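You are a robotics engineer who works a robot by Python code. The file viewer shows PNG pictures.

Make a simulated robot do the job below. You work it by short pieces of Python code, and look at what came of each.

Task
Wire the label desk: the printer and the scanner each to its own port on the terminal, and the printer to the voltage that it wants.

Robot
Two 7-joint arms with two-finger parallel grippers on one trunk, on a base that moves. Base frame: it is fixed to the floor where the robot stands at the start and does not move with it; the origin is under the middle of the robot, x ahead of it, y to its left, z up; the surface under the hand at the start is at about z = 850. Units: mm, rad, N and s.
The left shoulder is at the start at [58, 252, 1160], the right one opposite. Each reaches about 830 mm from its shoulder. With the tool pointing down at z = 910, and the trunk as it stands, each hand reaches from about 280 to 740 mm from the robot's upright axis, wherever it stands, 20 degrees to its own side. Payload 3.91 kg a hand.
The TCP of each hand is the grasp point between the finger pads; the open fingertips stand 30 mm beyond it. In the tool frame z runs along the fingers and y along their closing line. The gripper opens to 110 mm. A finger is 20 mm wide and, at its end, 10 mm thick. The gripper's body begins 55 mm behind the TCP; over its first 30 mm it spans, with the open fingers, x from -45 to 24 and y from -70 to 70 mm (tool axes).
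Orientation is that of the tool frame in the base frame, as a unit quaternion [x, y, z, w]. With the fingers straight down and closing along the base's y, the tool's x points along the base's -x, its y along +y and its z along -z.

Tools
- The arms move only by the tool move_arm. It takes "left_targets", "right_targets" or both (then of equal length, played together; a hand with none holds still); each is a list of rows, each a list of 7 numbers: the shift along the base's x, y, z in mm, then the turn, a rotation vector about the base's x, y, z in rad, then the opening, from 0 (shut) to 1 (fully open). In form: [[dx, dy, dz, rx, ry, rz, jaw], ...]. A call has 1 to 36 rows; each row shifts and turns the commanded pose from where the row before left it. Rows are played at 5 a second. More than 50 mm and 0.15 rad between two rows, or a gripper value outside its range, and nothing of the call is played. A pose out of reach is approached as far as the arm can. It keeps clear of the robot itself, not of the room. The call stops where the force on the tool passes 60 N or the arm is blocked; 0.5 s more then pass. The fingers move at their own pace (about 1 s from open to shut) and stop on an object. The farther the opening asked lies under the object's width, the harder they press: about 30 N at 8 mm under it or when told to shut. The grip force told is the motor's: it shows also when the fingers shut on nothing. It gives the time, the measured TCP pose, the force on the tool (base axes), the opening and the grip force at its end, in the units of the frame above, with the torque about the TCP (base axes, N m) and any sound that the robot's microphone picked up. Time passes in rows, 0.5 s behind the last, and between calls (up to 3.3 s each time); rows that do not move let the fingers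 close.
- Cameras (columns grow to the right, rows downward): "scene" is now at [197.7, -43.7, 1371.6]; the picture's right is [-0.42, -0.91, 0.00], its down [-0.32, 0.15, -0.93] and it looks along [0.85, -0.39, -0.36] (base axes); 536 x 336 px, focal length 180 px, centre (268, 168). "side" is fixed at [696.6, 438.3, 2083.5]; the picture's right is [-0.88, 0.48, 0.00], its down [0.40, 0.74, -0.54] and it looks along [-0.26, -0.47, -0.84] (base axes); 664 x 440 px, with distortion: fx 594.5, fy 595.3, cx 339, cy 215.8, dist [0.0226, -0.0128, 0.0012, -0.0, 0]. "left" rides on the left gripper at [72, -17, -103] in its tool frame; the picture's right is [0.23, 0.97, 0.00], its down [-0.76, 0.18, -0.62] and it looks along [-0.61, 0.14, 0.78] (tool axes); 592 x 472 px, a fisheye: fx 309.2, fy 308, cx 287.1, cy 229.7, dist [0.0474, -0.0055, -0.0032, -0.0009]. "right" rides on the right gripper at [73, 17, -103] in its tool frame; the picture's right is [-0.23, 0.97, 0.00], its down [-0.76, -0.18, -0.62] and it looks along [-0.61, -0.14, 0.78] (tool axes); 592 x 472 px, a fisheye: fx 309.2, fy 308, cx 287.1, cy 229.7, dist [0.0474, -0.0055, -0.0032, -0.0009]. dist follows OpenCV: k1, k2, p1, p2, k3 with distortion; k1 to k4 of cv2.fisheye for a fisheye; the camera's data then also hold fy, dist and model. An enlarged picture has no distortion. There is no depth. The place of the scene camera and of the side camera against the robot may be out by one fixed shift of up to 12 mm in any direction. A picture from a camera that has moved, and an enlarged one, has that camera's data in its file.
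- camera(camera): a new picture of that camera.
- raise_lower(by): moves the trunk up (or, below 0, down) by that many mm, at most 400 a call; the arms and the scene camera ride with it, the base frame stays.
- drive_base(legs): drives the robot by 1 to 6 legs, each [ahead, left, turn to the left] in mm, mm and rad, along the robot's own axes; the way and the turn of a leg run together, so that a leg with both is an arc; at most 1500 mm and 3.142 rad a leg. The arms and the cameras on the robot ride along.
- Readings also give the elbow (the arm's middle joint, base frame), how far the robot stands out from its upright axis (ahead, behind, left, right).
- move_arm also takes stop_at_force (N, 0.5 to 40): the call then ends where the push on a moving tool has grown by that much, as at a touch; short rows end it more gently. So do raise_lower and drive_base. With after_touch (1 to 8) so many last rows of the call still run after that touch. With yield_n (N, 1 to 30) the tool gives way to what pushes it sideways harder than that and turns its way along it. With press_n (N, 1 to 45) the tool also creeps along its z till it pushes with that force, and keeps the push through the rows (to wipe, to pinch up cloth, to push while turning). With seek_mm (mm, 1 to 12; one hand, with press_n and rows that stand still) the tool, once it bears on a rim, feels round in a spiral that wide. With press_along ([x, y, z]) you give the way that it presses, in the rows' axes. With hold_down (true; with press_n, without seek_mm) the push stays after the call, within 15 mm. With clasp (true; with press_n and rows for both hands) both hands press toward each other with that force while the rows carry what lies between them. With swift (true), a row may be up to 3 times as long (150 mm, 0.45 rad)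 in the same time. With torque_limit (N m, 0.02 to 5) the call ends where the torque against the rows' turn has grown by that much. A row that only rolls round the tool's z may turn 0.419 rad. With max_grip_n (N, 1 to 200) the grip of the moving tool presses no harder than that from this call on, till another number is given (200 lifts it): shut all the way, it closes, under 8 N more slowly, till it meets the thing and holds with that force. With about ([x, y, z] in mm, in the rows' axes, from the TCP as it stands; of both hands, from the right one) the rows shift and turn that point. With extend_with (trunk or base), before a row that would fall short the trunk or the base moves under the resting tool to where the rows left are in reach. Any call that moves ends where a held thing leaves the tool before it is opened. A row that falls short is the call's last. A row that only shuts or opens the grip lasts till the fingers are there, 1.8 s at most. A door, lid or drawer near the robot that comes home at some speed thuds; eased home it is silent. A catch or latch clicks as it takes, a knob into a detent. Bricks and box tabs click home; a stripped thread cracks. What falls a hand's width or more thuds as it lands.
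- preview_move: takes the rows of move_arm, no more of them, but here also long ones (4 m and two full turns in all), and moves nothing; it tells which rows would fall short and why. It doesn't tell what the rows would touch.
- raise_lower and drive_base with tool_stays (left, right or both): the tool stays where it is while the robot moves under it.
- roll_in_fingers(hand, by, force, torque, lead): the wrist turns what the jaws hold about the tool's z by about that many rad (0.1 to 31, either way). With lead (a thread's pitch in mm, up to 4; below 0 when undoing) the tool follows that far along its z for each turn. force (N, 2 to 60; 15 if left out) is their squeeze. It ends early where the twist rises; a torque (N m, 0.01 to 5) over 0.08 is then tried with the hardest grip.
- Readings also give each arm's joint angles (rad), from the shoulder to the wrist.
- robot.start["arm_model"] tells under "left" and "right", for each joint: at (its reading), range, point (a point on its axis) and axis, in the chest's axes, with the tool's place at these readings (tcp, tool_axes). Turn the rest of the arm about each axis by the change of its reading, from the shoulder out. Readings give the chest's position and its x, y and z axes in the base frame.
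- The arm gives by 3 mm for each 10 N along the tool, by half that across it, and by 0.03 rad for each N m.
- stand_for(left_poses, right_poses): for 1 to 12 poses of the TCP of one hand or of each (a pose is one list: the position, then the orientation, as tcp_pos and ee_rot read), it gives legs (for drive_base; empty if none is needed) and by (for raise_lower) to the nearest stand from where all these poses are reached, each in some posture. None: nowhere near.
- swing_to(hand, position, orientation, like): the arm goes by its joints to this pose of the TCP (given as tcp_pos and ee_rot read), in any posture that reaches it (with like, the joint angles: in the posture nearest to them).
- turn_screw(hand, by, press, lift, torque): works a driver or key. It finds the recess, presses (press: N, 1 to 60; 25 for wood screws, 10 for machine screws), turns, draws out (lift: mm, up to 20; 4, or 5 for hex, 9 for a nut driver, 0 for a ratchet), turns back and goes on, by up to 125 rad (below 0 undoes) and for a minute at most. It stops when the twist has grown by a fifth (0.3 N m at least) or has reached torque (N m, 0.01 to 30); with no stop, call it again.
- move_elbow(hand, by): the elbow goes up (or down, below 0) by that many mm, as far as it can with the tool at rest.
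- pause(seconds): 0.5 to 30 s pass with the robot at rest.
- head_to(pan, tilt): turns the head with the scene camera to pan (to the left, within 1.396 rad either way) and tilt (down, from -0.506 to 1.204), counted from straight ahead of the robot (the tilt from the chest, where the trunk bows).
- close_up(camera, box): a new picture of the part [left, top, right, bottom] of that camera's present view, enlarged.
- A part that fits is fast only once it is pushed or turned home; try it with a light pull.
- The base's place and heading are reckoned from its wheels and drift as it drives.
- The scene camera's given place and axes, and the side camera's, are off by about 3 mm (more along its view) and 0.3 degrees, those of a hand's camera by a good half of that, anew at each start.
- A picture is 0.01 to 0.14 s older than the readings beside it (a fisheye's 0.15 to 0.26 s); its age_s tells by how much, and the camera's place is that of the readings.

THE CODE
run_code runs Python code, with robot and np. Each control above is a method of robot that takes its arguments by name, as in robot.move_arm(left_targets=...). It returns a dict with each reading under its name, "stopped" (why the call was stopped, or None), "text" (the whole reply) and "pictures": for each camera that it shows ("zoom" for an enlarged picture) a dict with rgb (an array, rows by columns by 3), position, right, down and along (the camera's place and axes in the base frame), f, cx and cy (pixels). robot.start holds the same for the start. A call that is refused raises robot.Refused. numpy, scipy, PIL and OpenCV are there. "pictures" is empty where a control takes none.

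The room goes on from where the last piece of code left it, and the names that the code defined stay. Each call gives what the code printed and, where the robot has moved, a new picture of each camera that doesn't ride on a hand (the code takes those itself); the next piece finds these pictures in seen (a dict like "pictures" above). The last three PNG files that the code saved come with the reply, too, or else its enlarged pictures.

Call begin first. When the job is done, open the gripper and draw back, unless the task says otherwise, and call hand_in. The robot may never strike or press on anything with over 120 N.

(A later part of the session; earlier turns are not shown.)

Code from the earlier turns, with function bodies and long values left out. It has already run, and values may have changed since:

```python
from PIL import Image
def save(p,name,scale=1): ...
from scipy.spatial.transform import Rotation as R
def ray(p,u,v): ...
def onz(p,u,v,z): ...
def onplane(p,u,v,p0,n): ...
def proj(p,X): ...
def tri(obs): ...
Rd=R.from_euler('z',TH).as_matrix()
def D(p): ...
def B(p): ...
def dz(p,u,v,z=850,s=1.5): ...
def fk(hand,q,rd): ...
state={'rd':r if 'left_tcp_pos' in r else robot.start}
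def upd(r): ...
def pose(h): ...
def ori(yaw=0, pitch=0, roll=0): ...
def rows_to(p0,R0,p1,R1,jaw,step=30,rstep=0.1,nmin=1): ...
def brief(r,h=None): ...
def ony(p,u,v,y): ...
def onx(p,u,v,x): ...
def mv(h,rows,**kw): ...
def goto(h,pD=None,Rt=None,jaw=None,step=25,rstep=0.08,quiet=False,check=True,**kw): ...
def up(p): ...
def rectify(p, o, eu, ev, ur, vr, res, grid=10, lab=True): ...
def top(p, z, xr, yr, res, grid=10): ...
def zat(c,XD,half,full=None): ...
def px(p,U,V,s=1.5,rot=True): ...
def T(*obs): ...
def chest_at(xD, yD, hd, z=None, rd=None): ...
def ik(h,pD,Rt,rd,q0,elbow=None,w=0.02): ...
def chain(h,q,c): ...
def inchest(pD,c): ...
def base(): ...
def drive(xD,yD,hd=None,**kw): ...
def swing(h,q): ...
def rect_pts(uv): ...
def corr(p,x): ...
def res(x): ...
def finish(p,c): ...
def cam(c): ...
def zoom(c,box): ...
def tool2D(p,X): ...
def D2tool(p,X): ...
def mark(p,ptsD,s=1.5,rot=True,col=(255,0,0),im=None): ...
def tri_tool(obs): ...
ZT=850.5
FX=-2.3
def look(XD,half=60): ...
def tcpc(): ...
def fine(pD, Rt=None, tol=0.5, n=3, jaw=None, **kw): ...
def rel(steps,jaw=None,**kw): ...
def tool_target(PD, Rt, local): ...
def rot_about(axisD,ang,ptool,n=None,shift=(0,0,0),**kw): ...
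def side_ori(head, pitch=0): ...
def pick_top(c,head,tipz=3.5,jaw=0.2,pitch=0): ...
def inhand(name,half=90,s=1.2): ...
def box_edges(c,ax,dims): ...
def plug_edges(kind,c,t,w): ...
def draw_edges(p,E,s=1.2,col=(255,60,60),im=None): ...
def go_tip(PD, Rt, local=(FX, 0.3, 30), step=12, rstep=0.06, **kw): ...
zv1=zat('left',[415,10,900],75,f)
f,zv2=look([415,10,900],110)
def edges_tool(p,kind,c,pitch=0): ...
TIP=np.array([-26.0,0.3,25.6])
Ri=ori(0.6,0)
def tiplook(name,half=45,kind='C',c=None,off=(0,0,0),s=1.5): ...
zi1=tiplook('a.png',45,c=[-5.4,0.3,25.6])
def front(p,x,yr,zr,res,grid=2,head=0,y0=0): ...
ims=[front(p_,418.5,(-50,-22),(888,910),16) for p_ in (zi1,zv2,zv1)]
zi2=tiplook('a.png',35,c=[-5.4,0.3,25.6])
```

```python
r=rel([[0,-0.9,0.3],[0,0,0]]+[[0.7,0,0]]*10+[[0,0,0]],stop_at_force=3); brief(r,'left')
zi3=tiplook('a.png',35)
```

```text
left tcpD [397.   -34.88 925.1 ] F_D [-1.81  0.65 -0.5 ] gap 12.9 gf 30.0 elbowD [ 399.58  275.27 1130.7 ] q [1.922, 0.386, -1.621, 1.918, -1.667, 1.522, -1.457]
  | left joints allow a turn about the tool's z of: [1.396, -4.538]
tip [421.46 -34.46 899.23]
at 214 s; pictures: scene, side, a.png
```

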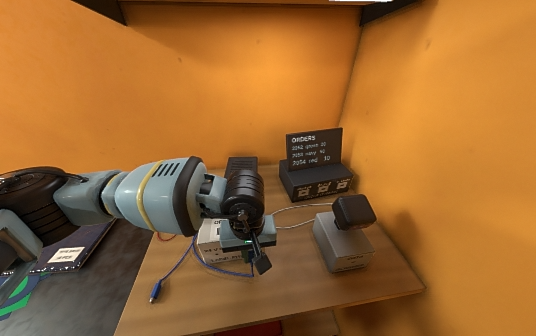

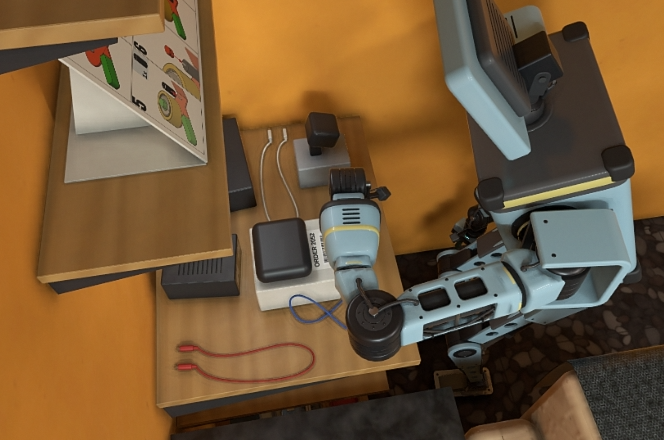

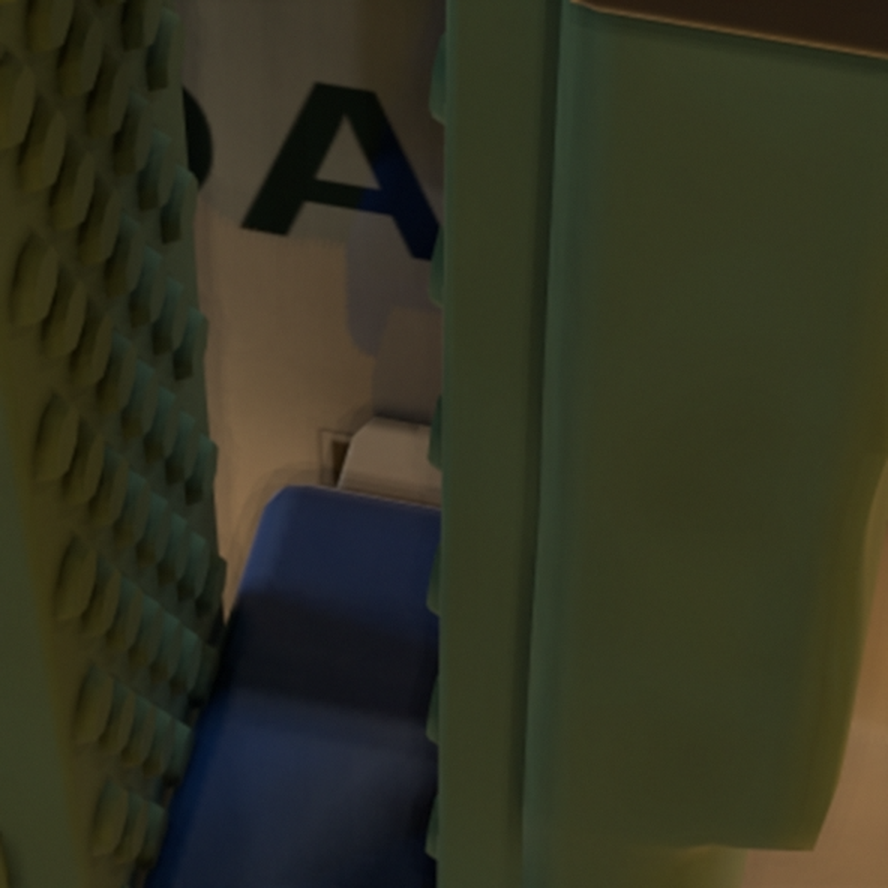

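```python
rel([[-2,0,0],[0,0.7,-3.1],[0,0,0],[0,0,0]])
zi4=tiplook('a.png',35)
r=rel([[0.7,0,0]]*10+[[0,0,0]],stop_at_force=3); brief(r,'left')
zi5=tiplook('b.png',35)
```

```text
tip [420.24 -33.11 895.11]
left tcpD [397.46 -32.83 920.9 ] F_D [-0.57  0.12 -0.2 ] gap 12.9 gf 30.2 elbowD [ 400.53  271.26 1133.9 ] q [1.93, 0.389, -1.641, 1.92, -1.667, 1.506, -1.457]
STOPPED stopped in row 6 (left hand): the force on the tool changed by as much as was asked; the commanded pose now lies on the row's line, as far along as the tool got
  | left joints allow a turn about the tool's z of: [1.396, -4.538]
  | stopped in row 6 (left hand): the force on the tool changed by as much as was asked; the commanded pose now lies on the row's line, as far along as the tool got
tip [421.92 -33.18 895.91]
at 217 s; pictures: scene, side, a.png, b.png
```

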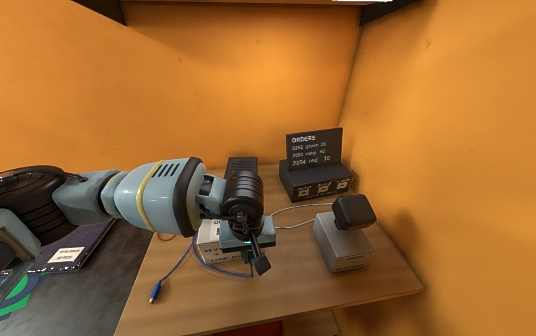

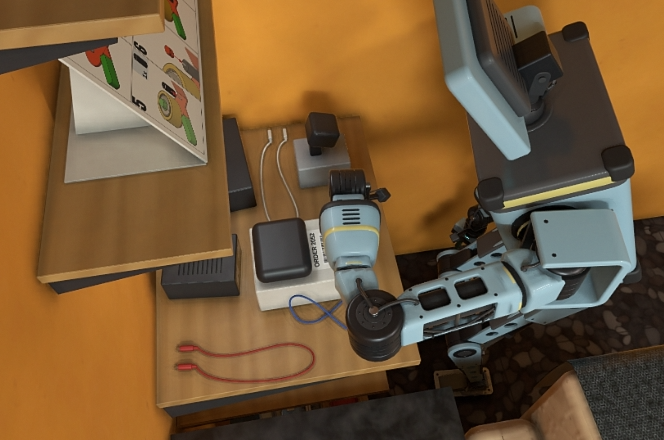

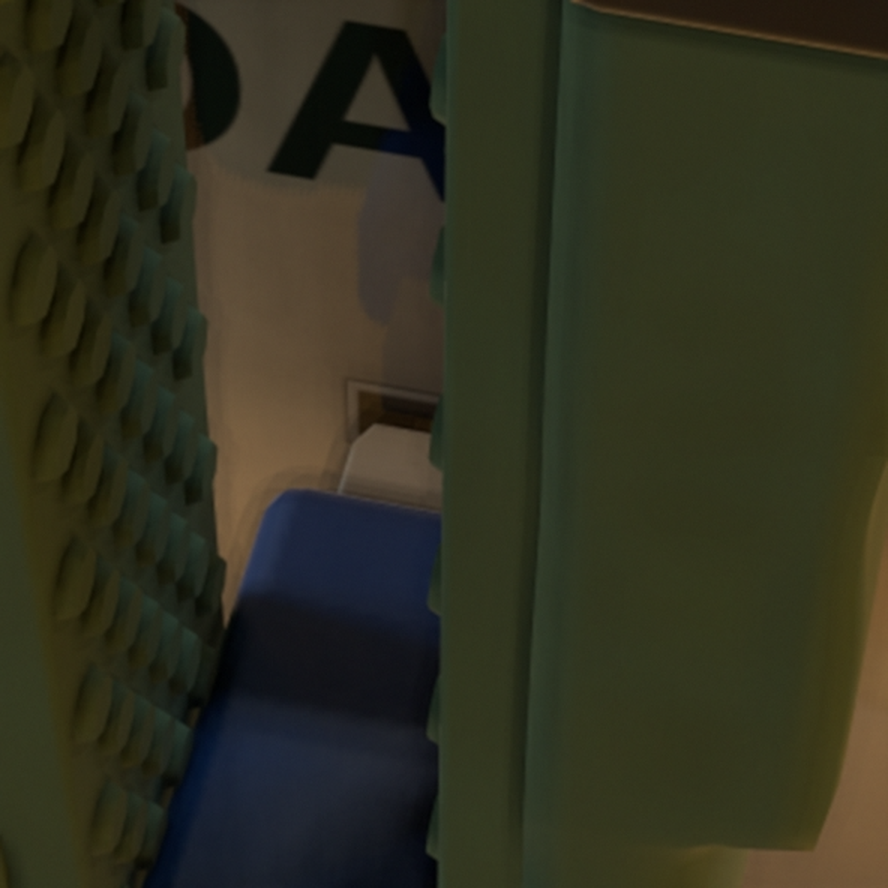

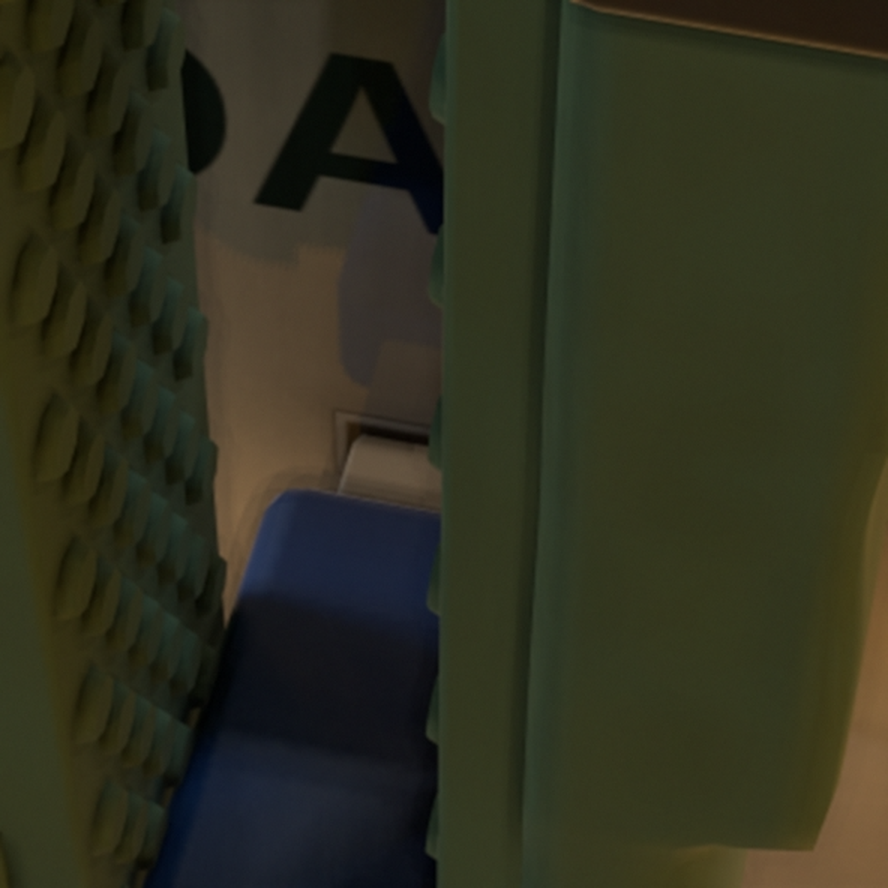

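```python
sideRef=zoom('side',[140,100,440,420])
def push(head,n=6,step=1.0,fmax=14,**kw):
    d=np.array([np.cos(np.radians(head)),np.sin(np.radians(head)),0])
    for i in range(n):
        r=rel([list(d*step/2)]*2+[[0,0,0]]*2,**kw); f=cam('left'); F=D(r['left_wrist_force'])
        extra=[l for l in r['text'].split('\n') if 'sound' in l.lower() or 'click' in l.lower() or 'heard' in l.lower() or 'stopped' in l.lower()]
        print(tool2D(f,TIP),'F',F,'T',D(r['left_wrist_torque']),extra)
        if -F@d>fmax or r['stopped']: break
    return r
r=push(0.6,8,1.0,14)
zi6=tiplook('a.png',35)
```

```text
[423.7  -33.38 895.58] F [-2.89  1.02 -0.1 ] T [0.   0.05 0.04] []
[423.92 -33.47 895.6 ] F [-3.92  0.03  0.9 ] T [-0.01  0.11  0.  ] []
[423.42 -32.76 896.72] F [-5.2   1.29 -0.8 ] T [0.04 0.15 0.01] []
[423.44 -32.79 896.76] F [-6.33  1.21  0.1 ] T [0.03 0.15 0.04] []
[424.25 -32.79 895.92] F [-8.08  1.99  0.3 ] T [0.03 0.2  0.03] []
[424.75 -33.6  895.43] F [-9.21  0.65 -0.2 ] T [0.04 0.22 0.03] []
[424.88 -32.57 896.56] F [-10.16   0.64   0.1 ] T [0.01 0.28 0.02] []
[427.05 -34.09 896.4 ] F [-8.16 -0.26 -0.1 ] T [-0.04  0.2   0.  ] []
tip [427.05 -34.09 896.4 ]
at 224 s; pictures: scene, side, a.png
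```

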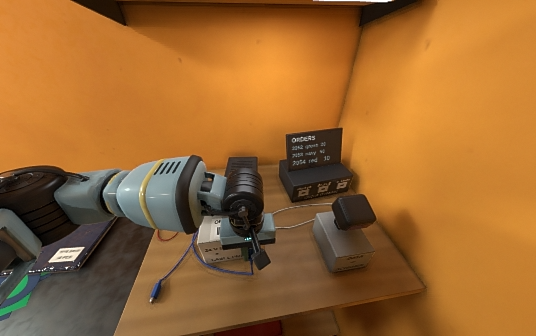

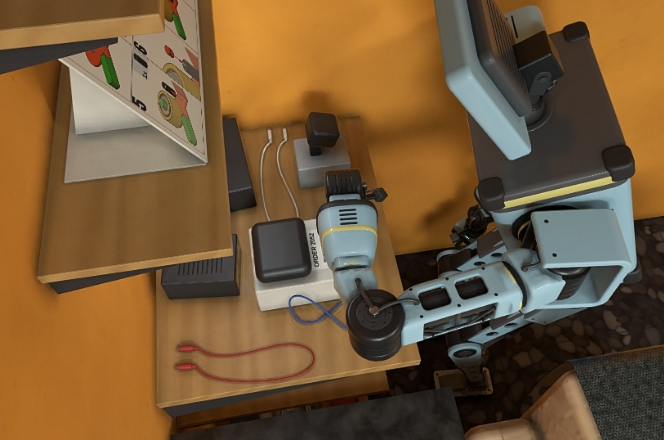

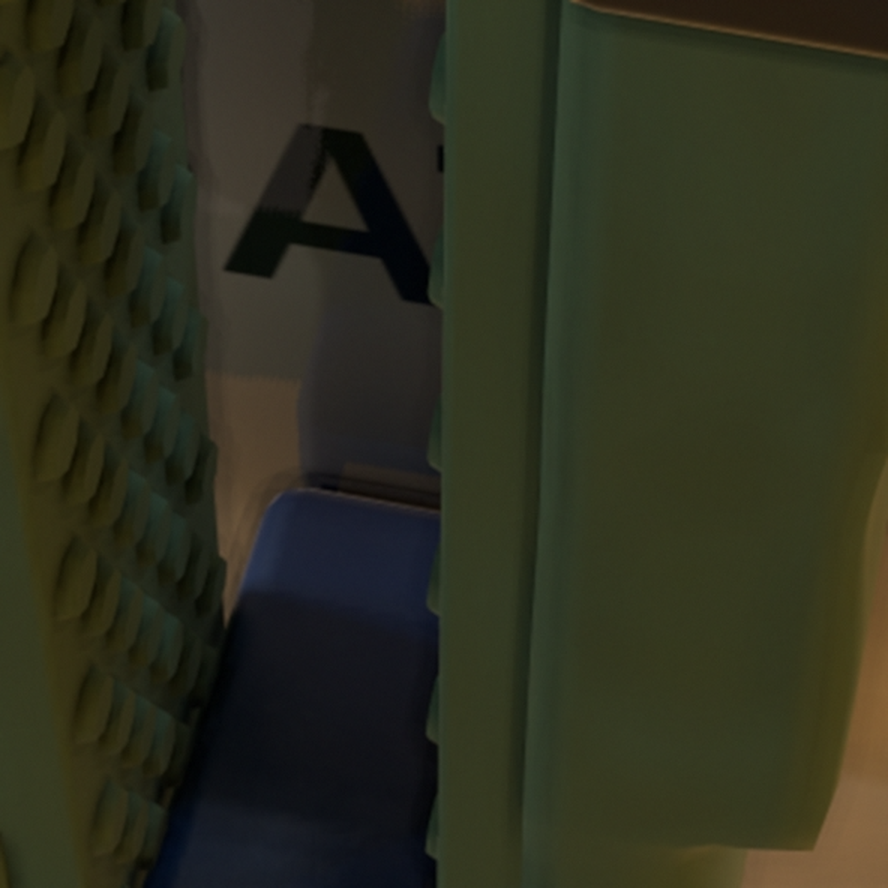

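```python
r=push(0.6,10,1.0,16)
zi7=tiplook('a.png',35)
print(r['text'])
```

```text
[426.98 -33.49 896.71] F [-7.45  2.    1.2 ] T [0.02 0.16 0.04] ['heard: snap']
[427.22 -33.47 896.75] F [-8.61  1.38  0.4 ] T [0.03 0.19 0.03] []
[429.6  -34.2  895.36] F [-10.88  -0.03  -0.5 ] T [0.   0.24 0.06] []
[430.27 -34.21 894.96] F [-9.26 -0.74  0.2 ] T [-0.03  0.21  0.03] []
[431.38 -35.25 895.85] F [-10.08  -0.49  -0.2 ] T [-0.    0.22  0.08] []
[432.53 -34.83 895.2 ] F [-10.15  -0.3    0.5 ] T [-0.04  0.17  0.13] []
[435.16 -35.83 894.47] F [-10.08  -1.44   0.4 ] T [-0.02  0.21  0.08] []
[434.02 -36.58 895.38] F [-9.82 -1.88 -0.2 ] T [-0.03  0.2   0.07] []
[435.26 -36.75 895.55] F [-10.39  -1.76   0.4 ] T [-0.1   0.19  0.07] []
[437.23 -35.29 896.03] F [-9.63 -2.13  0.3 ] T [-0.06  0.19  0.03] []
tip [437.23 -35.29 896.03]
t: 233.3
left_tcp_pos: [379.6, -167.0, 920.9]
left_ee_rot: [0.161, 0.987, 0.0, -0.005]
left_wrist_force: [-9.8, 1.1, 0.3]
left_mean force: [-9.42, 1.11, 0.15]
left_wrist_torque: [0.0, 0.2, 0.03]
left_finger_gap: 12.9
left_gripper_force: 30.0
left_joint angles: [1.927, 0.38, -1.632, 1.852, -1.649, 1.504, -1.522]
left_elbow: [463.2, 130.3, 1137.7]
right_tcp_pos: [-117.8, -231.9, 352.2]
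right_ee_rot: [0.983, 0.151, 0.099, 0.014]
right_wrist_force: [0.2, -0.8, -0.7]
right_mean force: [-0.29, 0.03, -0.44]
right_wrist_torque: [0.0, 0.0, 0.01]
right_finger_gap: 21.5
right_gripper_force: 0.0
right_joint angles: [-0.005, -0.002, 0.009, 0.663, -2.089, 0.106, -1.822]
right_elbow: [-192.6, -212.3, 843.9]
left joints allow a turn about the tool's z of: [1.396, -4.538]
trunk travel left (down, up): [-421.0, 94.0]
robot x, y, heading: [-28.1, -11.2, -0.468]
stands out: [483.0, 283.0, 405.0, 326.0]
chest position: [6.0, -31.5, 1167.1]
chest axes: [[0.8123, -0.4093, -0.4155], [0.4502, 0.893, 0.0003], [0.3709, -0.1873, 0.9096]]
head pan, tilt: [-0.002, 0.649]
at 233 s; pictures: scene, side, a.png
```

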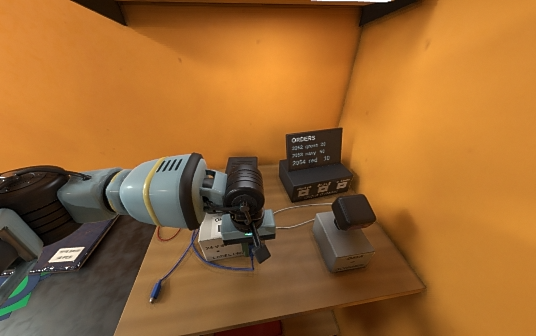

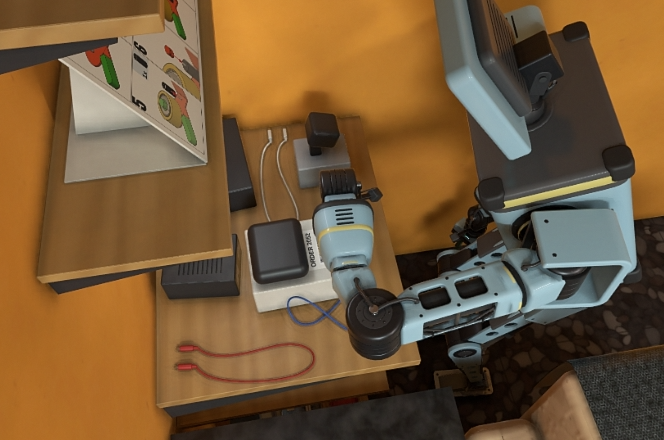

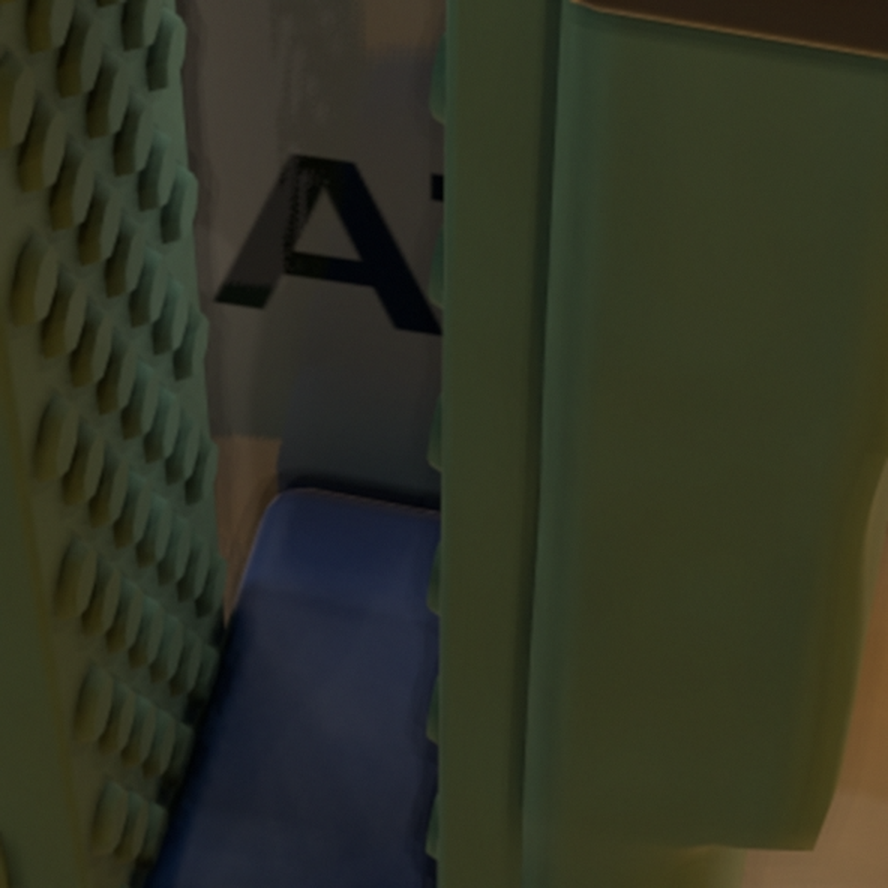

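```python
def relax(head,target=0,n=8):
    d=np.array([np.cos(np.radians(head)),np.sin(np.radians(head)),0])
    r=rel([[0,0,0]]*3)
    for i in range(n):
        F=D(r['left_mean force']); fa=F@d
        if abs(fa-target)<0.8: break
        st=float(np.clip((fa-target)*0.55,-3,3))
        r=rel([list(d*st/2)]*2+[[0,0,0]]*3)
        print('  step',round(st,1),'F',D(r['left_mean force']),[l for l in r['text'].split('\n') if 'heard' in l])
    return r
relax(0.6,0); relax(0.6,3.0,3)
zi8=tiplook('a.png',35)
relax(0.6,0)
rel([[0,0,0]],jaw=0.22); rel([[-1,0,5]]+[[-3,0,12]]*3)
f,z=look([410,-34,896],60); save(up(z),'b.png',1.2)
save(zoom('side',[140,100,440,420]),'c.png',1.3)
```

```text
step -3.0 F [-4.95 -1.67 -0.3 ] []
  step -2.7 F [ 1.43 -3.02 -0.87] []
  step 0.8 F [ 0.77 -3.05 -0.85] []
  step -1.2 F [ 3.25 -3.32 -0.91] []
tip [438.7  -35.32 895.56]
  step 1.8 F [ 0.96 -3.16 -0.74] []
  step 0.5 F [-0.96 -2.11 -0.71] []
  step -0.5 F [-1.   -2.45 -0.55] []
  step -0.6 F [ 1.14 -2.99 -0.78] []
  step 0.6 F [ 0.75 -3.39 -0.72] []
at 247 s; pictures: scene, side, a.png, b.png, c.png
```

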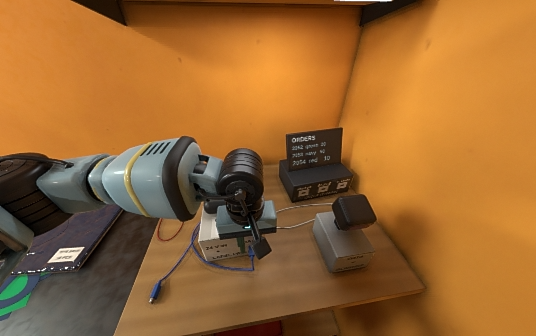

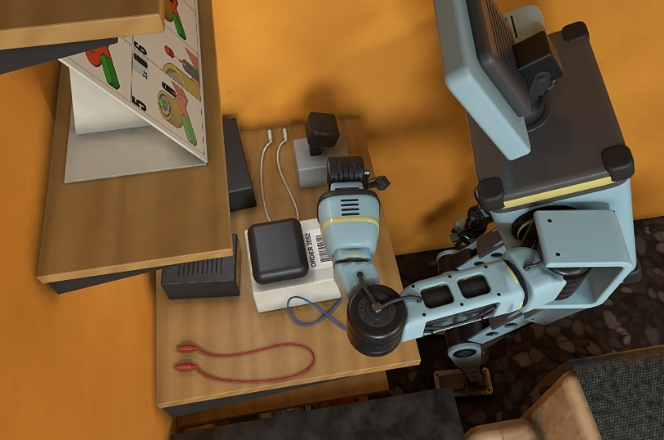

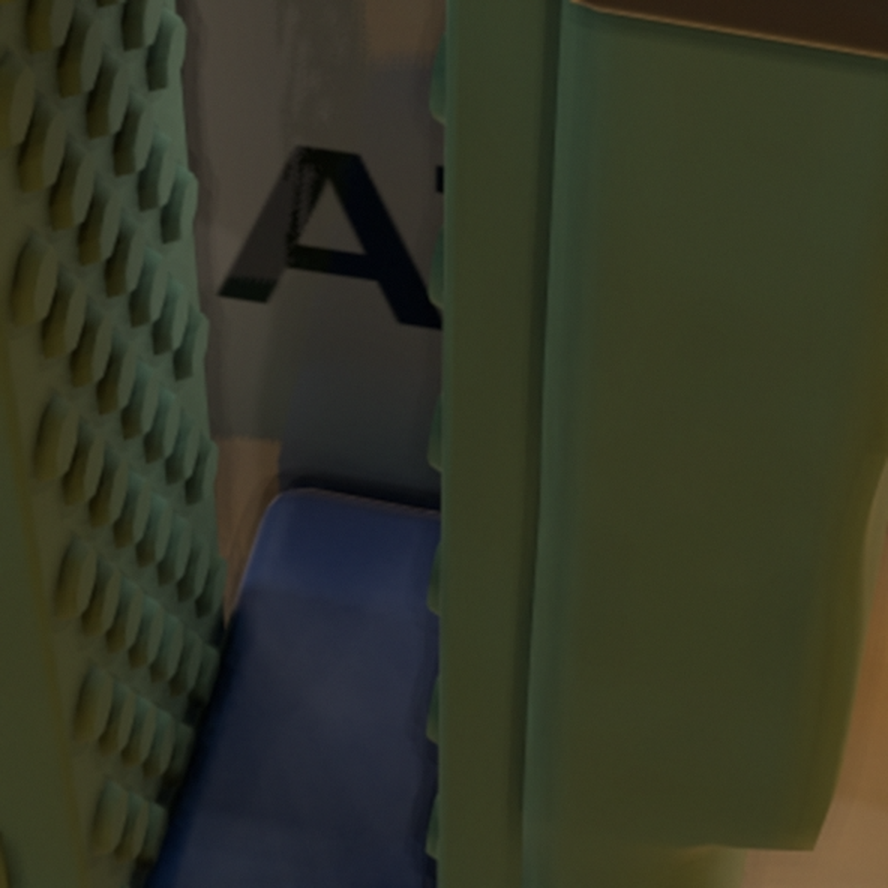

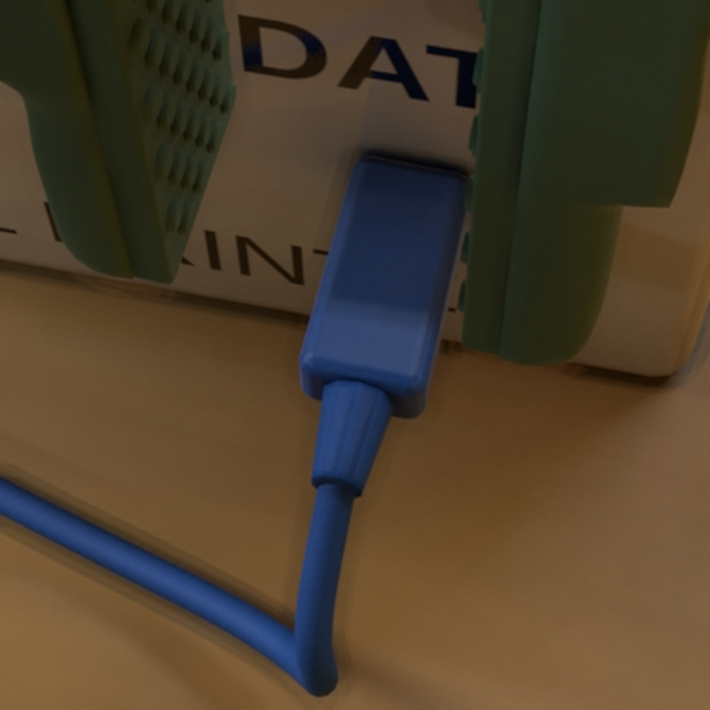

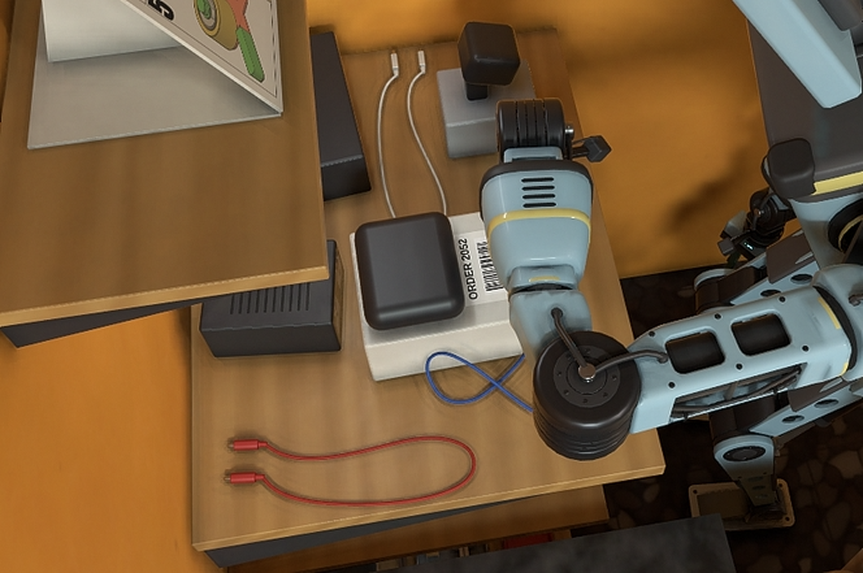

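```python
go_tip([370,-20,980],ori(0),step=20)
go_tip([365,120,990],ori(80),step=25,rstep=0.09)
go_tip([365,180,985],ori(175),step=25,rstep=0.09)
rel([[0,0,0]],jaw=0.4)
f=cam('left'); save(top(f,ZT+4,(270,560),(-100,300),2.4,50),'a.png')
save(zoom('side',[240,270,440,400]),'b.png',1.3)
save(zoom('scene',[130,200,300,320]),'c.png',1.6)
```

```text
at 257 s; pictures: scene, side, a.png, b.png, c.png
```

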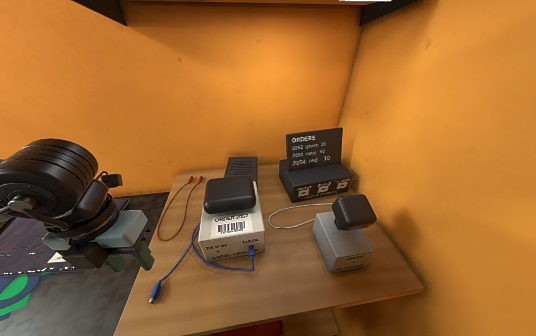

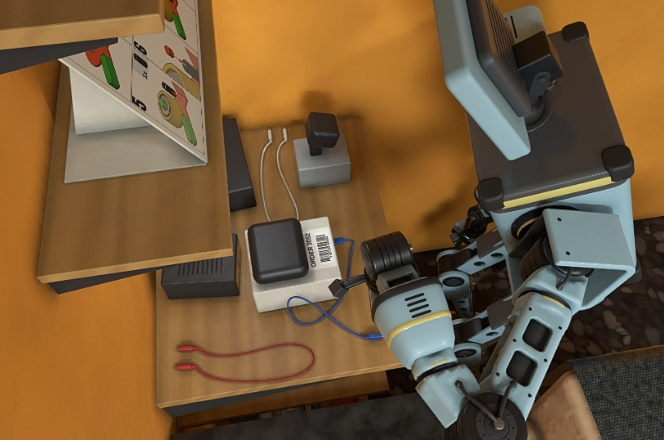

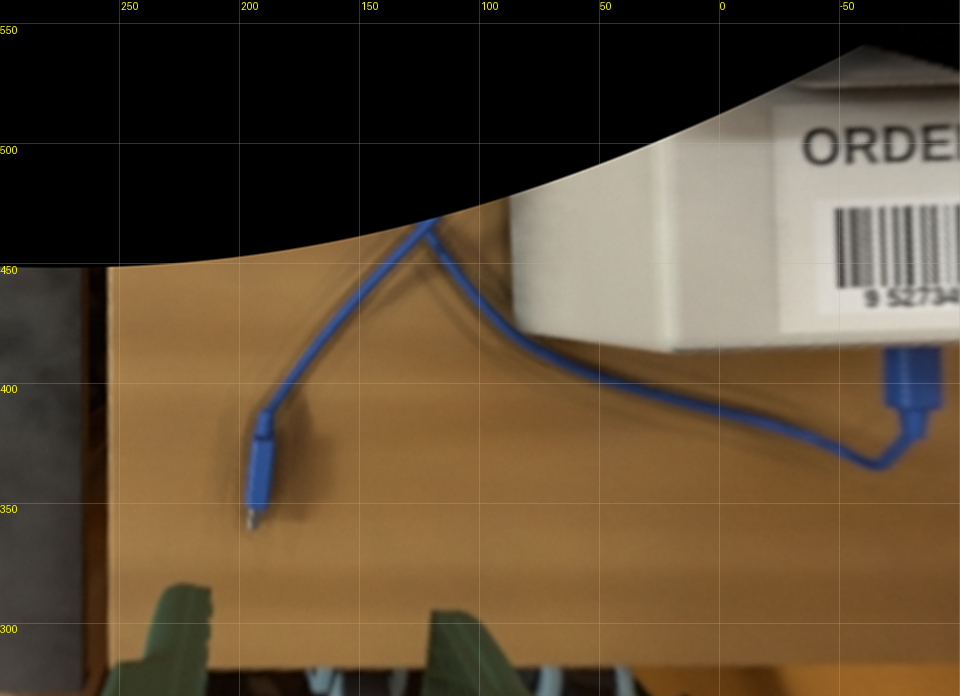

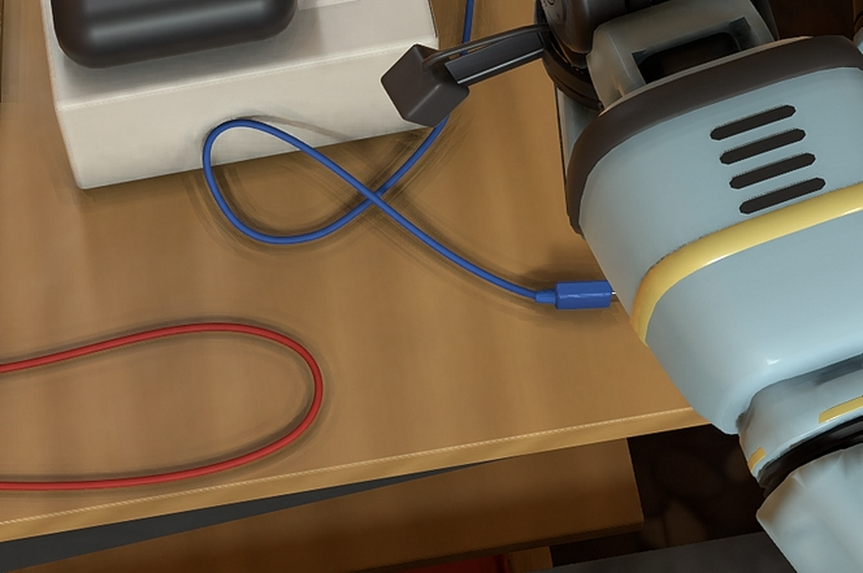

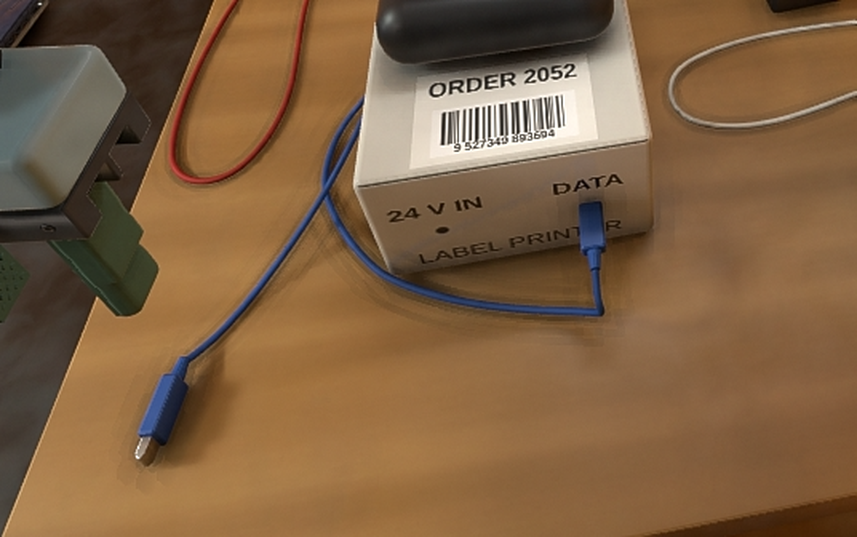

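```python
go_tip([366,184,897],ori(175),step=15)
f,z=look([367,191,860],60); save(up(z),'a.png',1.2)
save(top(z,ZT+17,(335,405),(160,225),11),'b.png')
```

```text
at 258 s; pictures: scene, side, a.png, b.png
```

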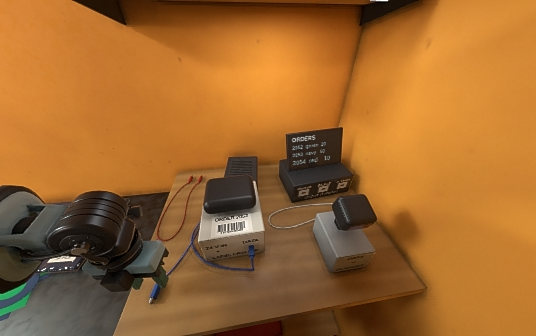

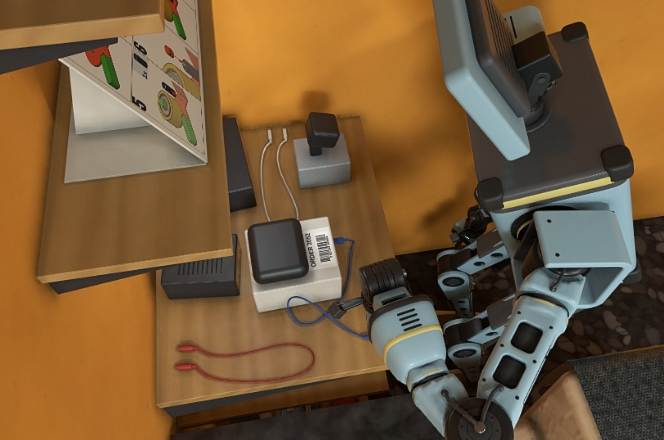

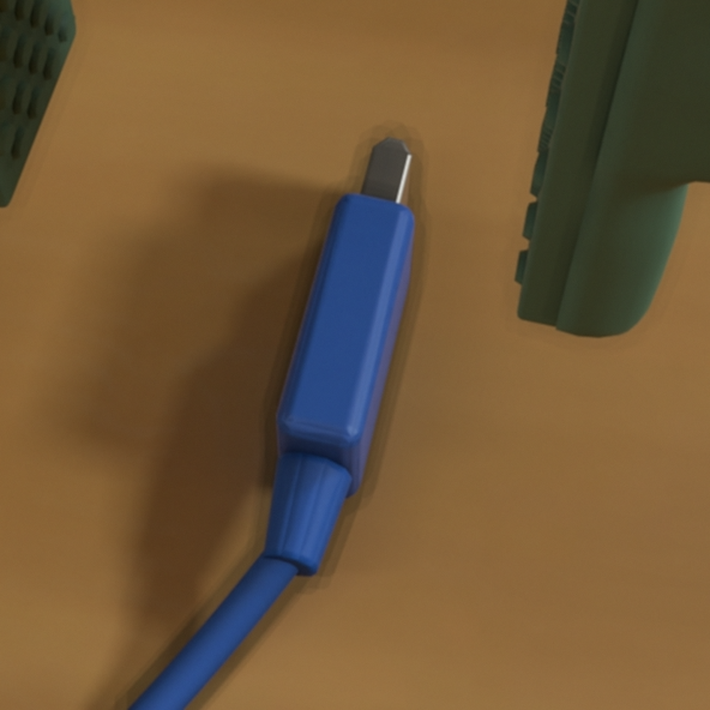

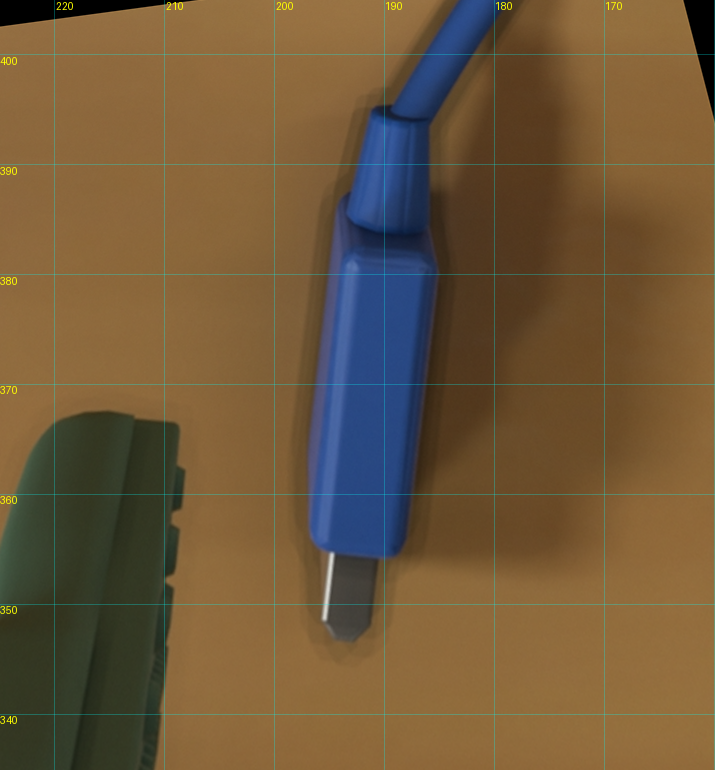

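```python
pick_top((368.3,191),173.5,tipz=5)
rel([[0,0,8]]*2)
Rg=ori(176,0)
go_tip([385,268,ZT+20],Rg,step=8)
go_tip([388,257,ZT+12],Rg,step=5)
def set_down(c,Rg,z0=8):
    print(fine(tool_target([c[0],c[1],ZT+z0],Rg,[FX,0.3,30]),Rg))
    r=rel([[0,0,-1]]*(z0+1),stop_at_force=1.5); f=cam('left'); print('tip',tool2D(f,[FX,0.3,30]),r['stopped'] is not None)
    rel([[0,0,0]],jaw=0.12); rel([[0,0,0]],jaw=0.2)
    rel([[0,0,8]]*4)
set_down((388,257.5),Rg)
go_tip([388,245,897],ori(178)); rel([[0,0,0]],jaw=0.45)
f,z=look([388,256,859],70); save(up(z),'a.png',1.2); zTop=z
save(top(z,ZT+17,(355,425),(225,285),11),'b.png')
```

```text
at [370.03 190.56 886.72] aim [370.62 191.04 885.5 ]
left tcpD [369.88 189.42 885.4 ] F_D [-1.08  0.37 -0.4 ] gap 7.7 gf 29.8 elbowD [ 281.65  478.32 1138.9 ] q [1.927, 1.108, -1.787, 2.316, -1.792, 1.389, 1.258]
  | left joints allow a turn about the tool's z of: [4.189, -1.745]
[390.34 257.65 888.3 ]
tip [388.99 256.98 856.15] True
at 274 s; pictures: scene, side, a.png, b.png
```

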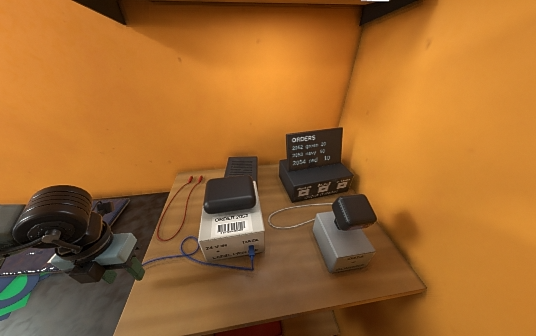

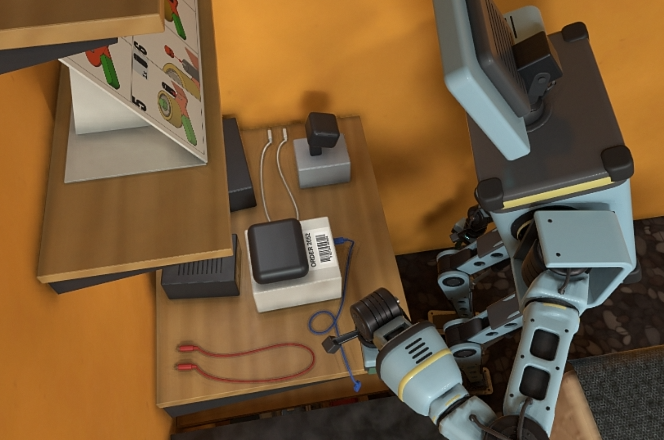

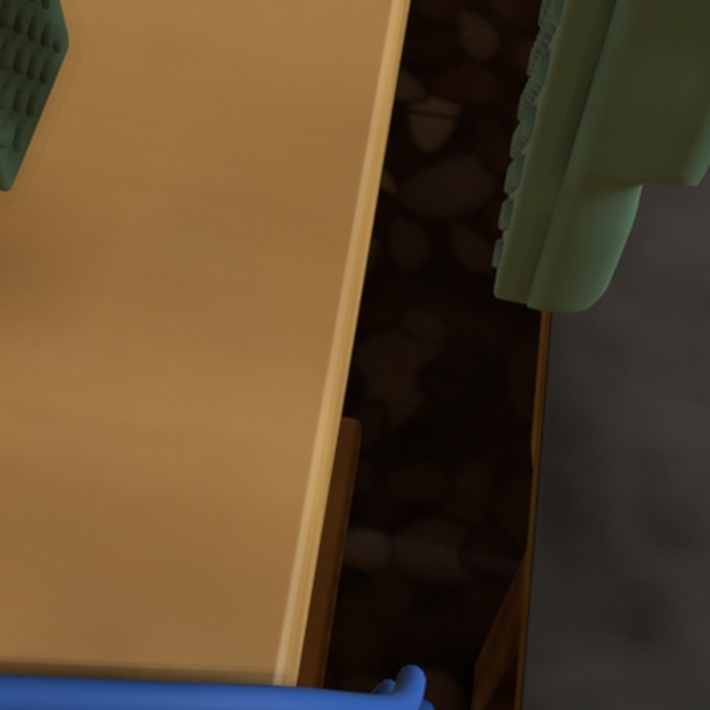

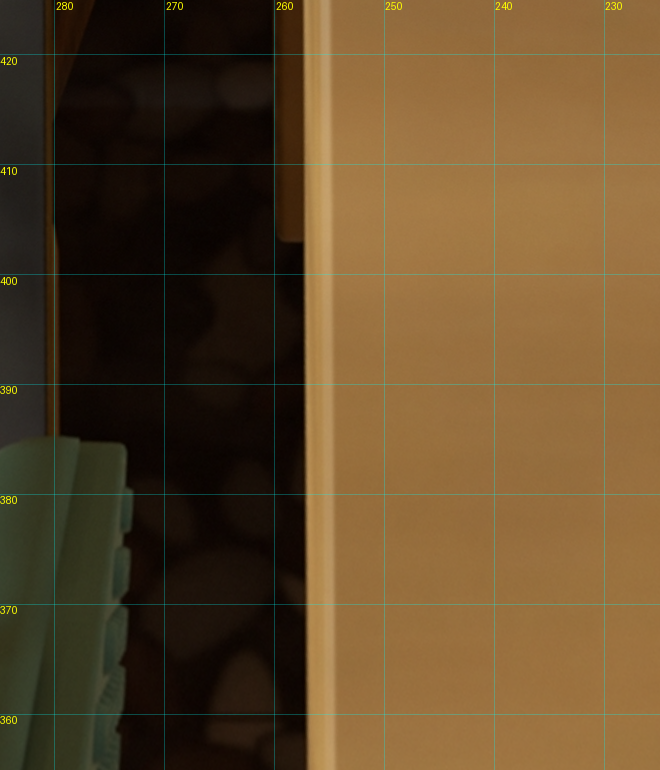

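```python
go_tip([440,275,915],ori(178))
f,z=look([425,272,835],80); save(up(z),'a.png',1.2); zh1=z
zs1=zoom('side',[330,360,390,405]); save(zs1,'b.png',1.2)
zc1=zoom('scene',[100,230,190,290]); save(zc1,'c.png',1.5)
```

```text
at 279 s; pictures: scene, side, a.png, b.png, c.png
```

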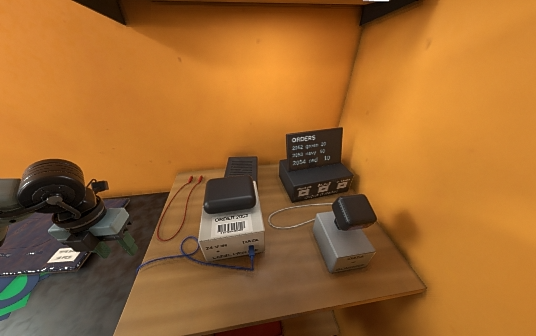

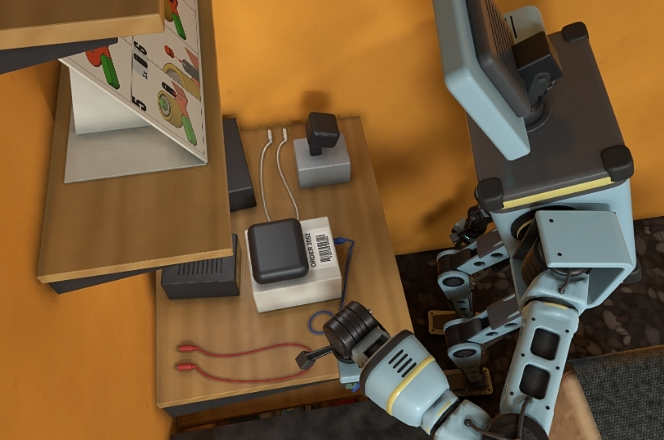

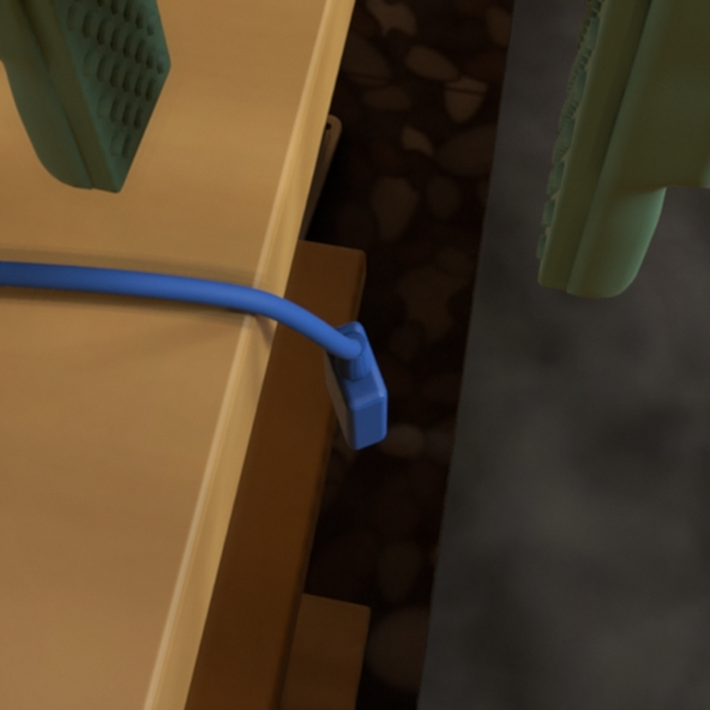

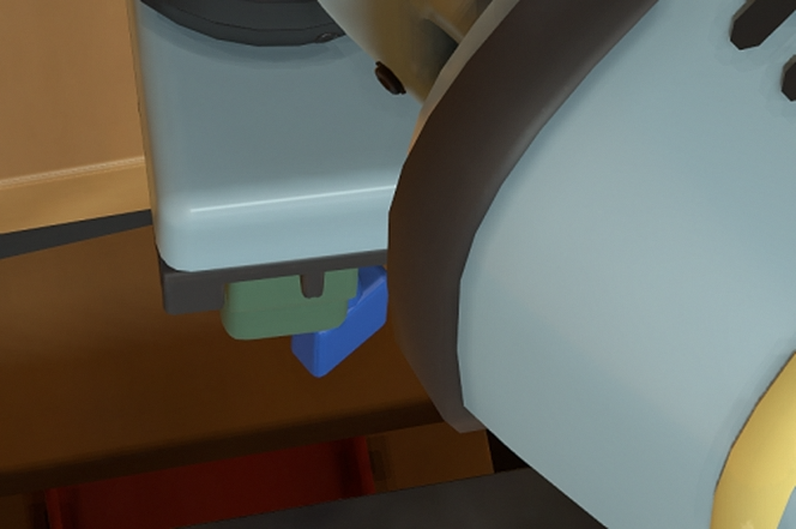

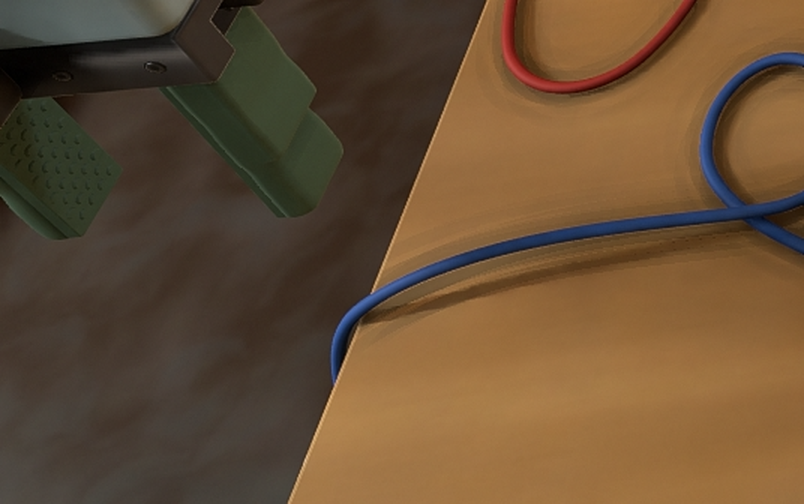

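```python
save(top(zh1,820,(385,455),(240,305),9),'a.png')
def frame(t,w_hint,pitch):
    # tool orientation for a plug with tip direction t, tool y along w (desk frame), pitched by 'pitch' deg
    t=np.array(t,float);t/=np.linalg.norm(t); w=np.array(w_hint,float); w=w-t*(w@t); w/=np.linalg.norm(w)
    x=-t; zz=np.cross(x,w); a=np.radians(pitch)
    z2=zz*np.cos(a)+t*np.sin(a); x2=np.cross(w,z2)
    return R.from_matrix(Rd@np.stack([x2,w,z2],1))
Rh=frame([0,0,-1],[1,0,0],40); print([D(Rh.apply(v)) for v in np.eye(3)])
go_tip([430,320,900],ori(220,0),step=15)
go_tip([425,330,860],Rh,step=15); brief(state['rd'],'left')
f,zh2=look([422,278,810],60); save(up(zh2),'b.png',1.2)
zs1=zoom('side',[330,360,390,405]); save(zs1,'c.png',1.2)
```

```text
[array([-0.  ,  0.64,  0.77]), array([ 1., -0., -0.]), array([ 0.  ,  0.77, -0.64])]
left tcpD [425.21 307.83 882.1 ] F_D [ 0.63  0.32 -0.3 ] gap 50.0 gf 0.1 elbowD [ 332.1   425.73 1134.6 ] q [1.953, 0.885, -2.011, 2.021, -2.025, 2.011, 2.896]
  | left joints allow a turn about the tool's z of: [5.934, 0.0]
at 287 s; pictures: scene, side, a.png, b.png, c.png
```

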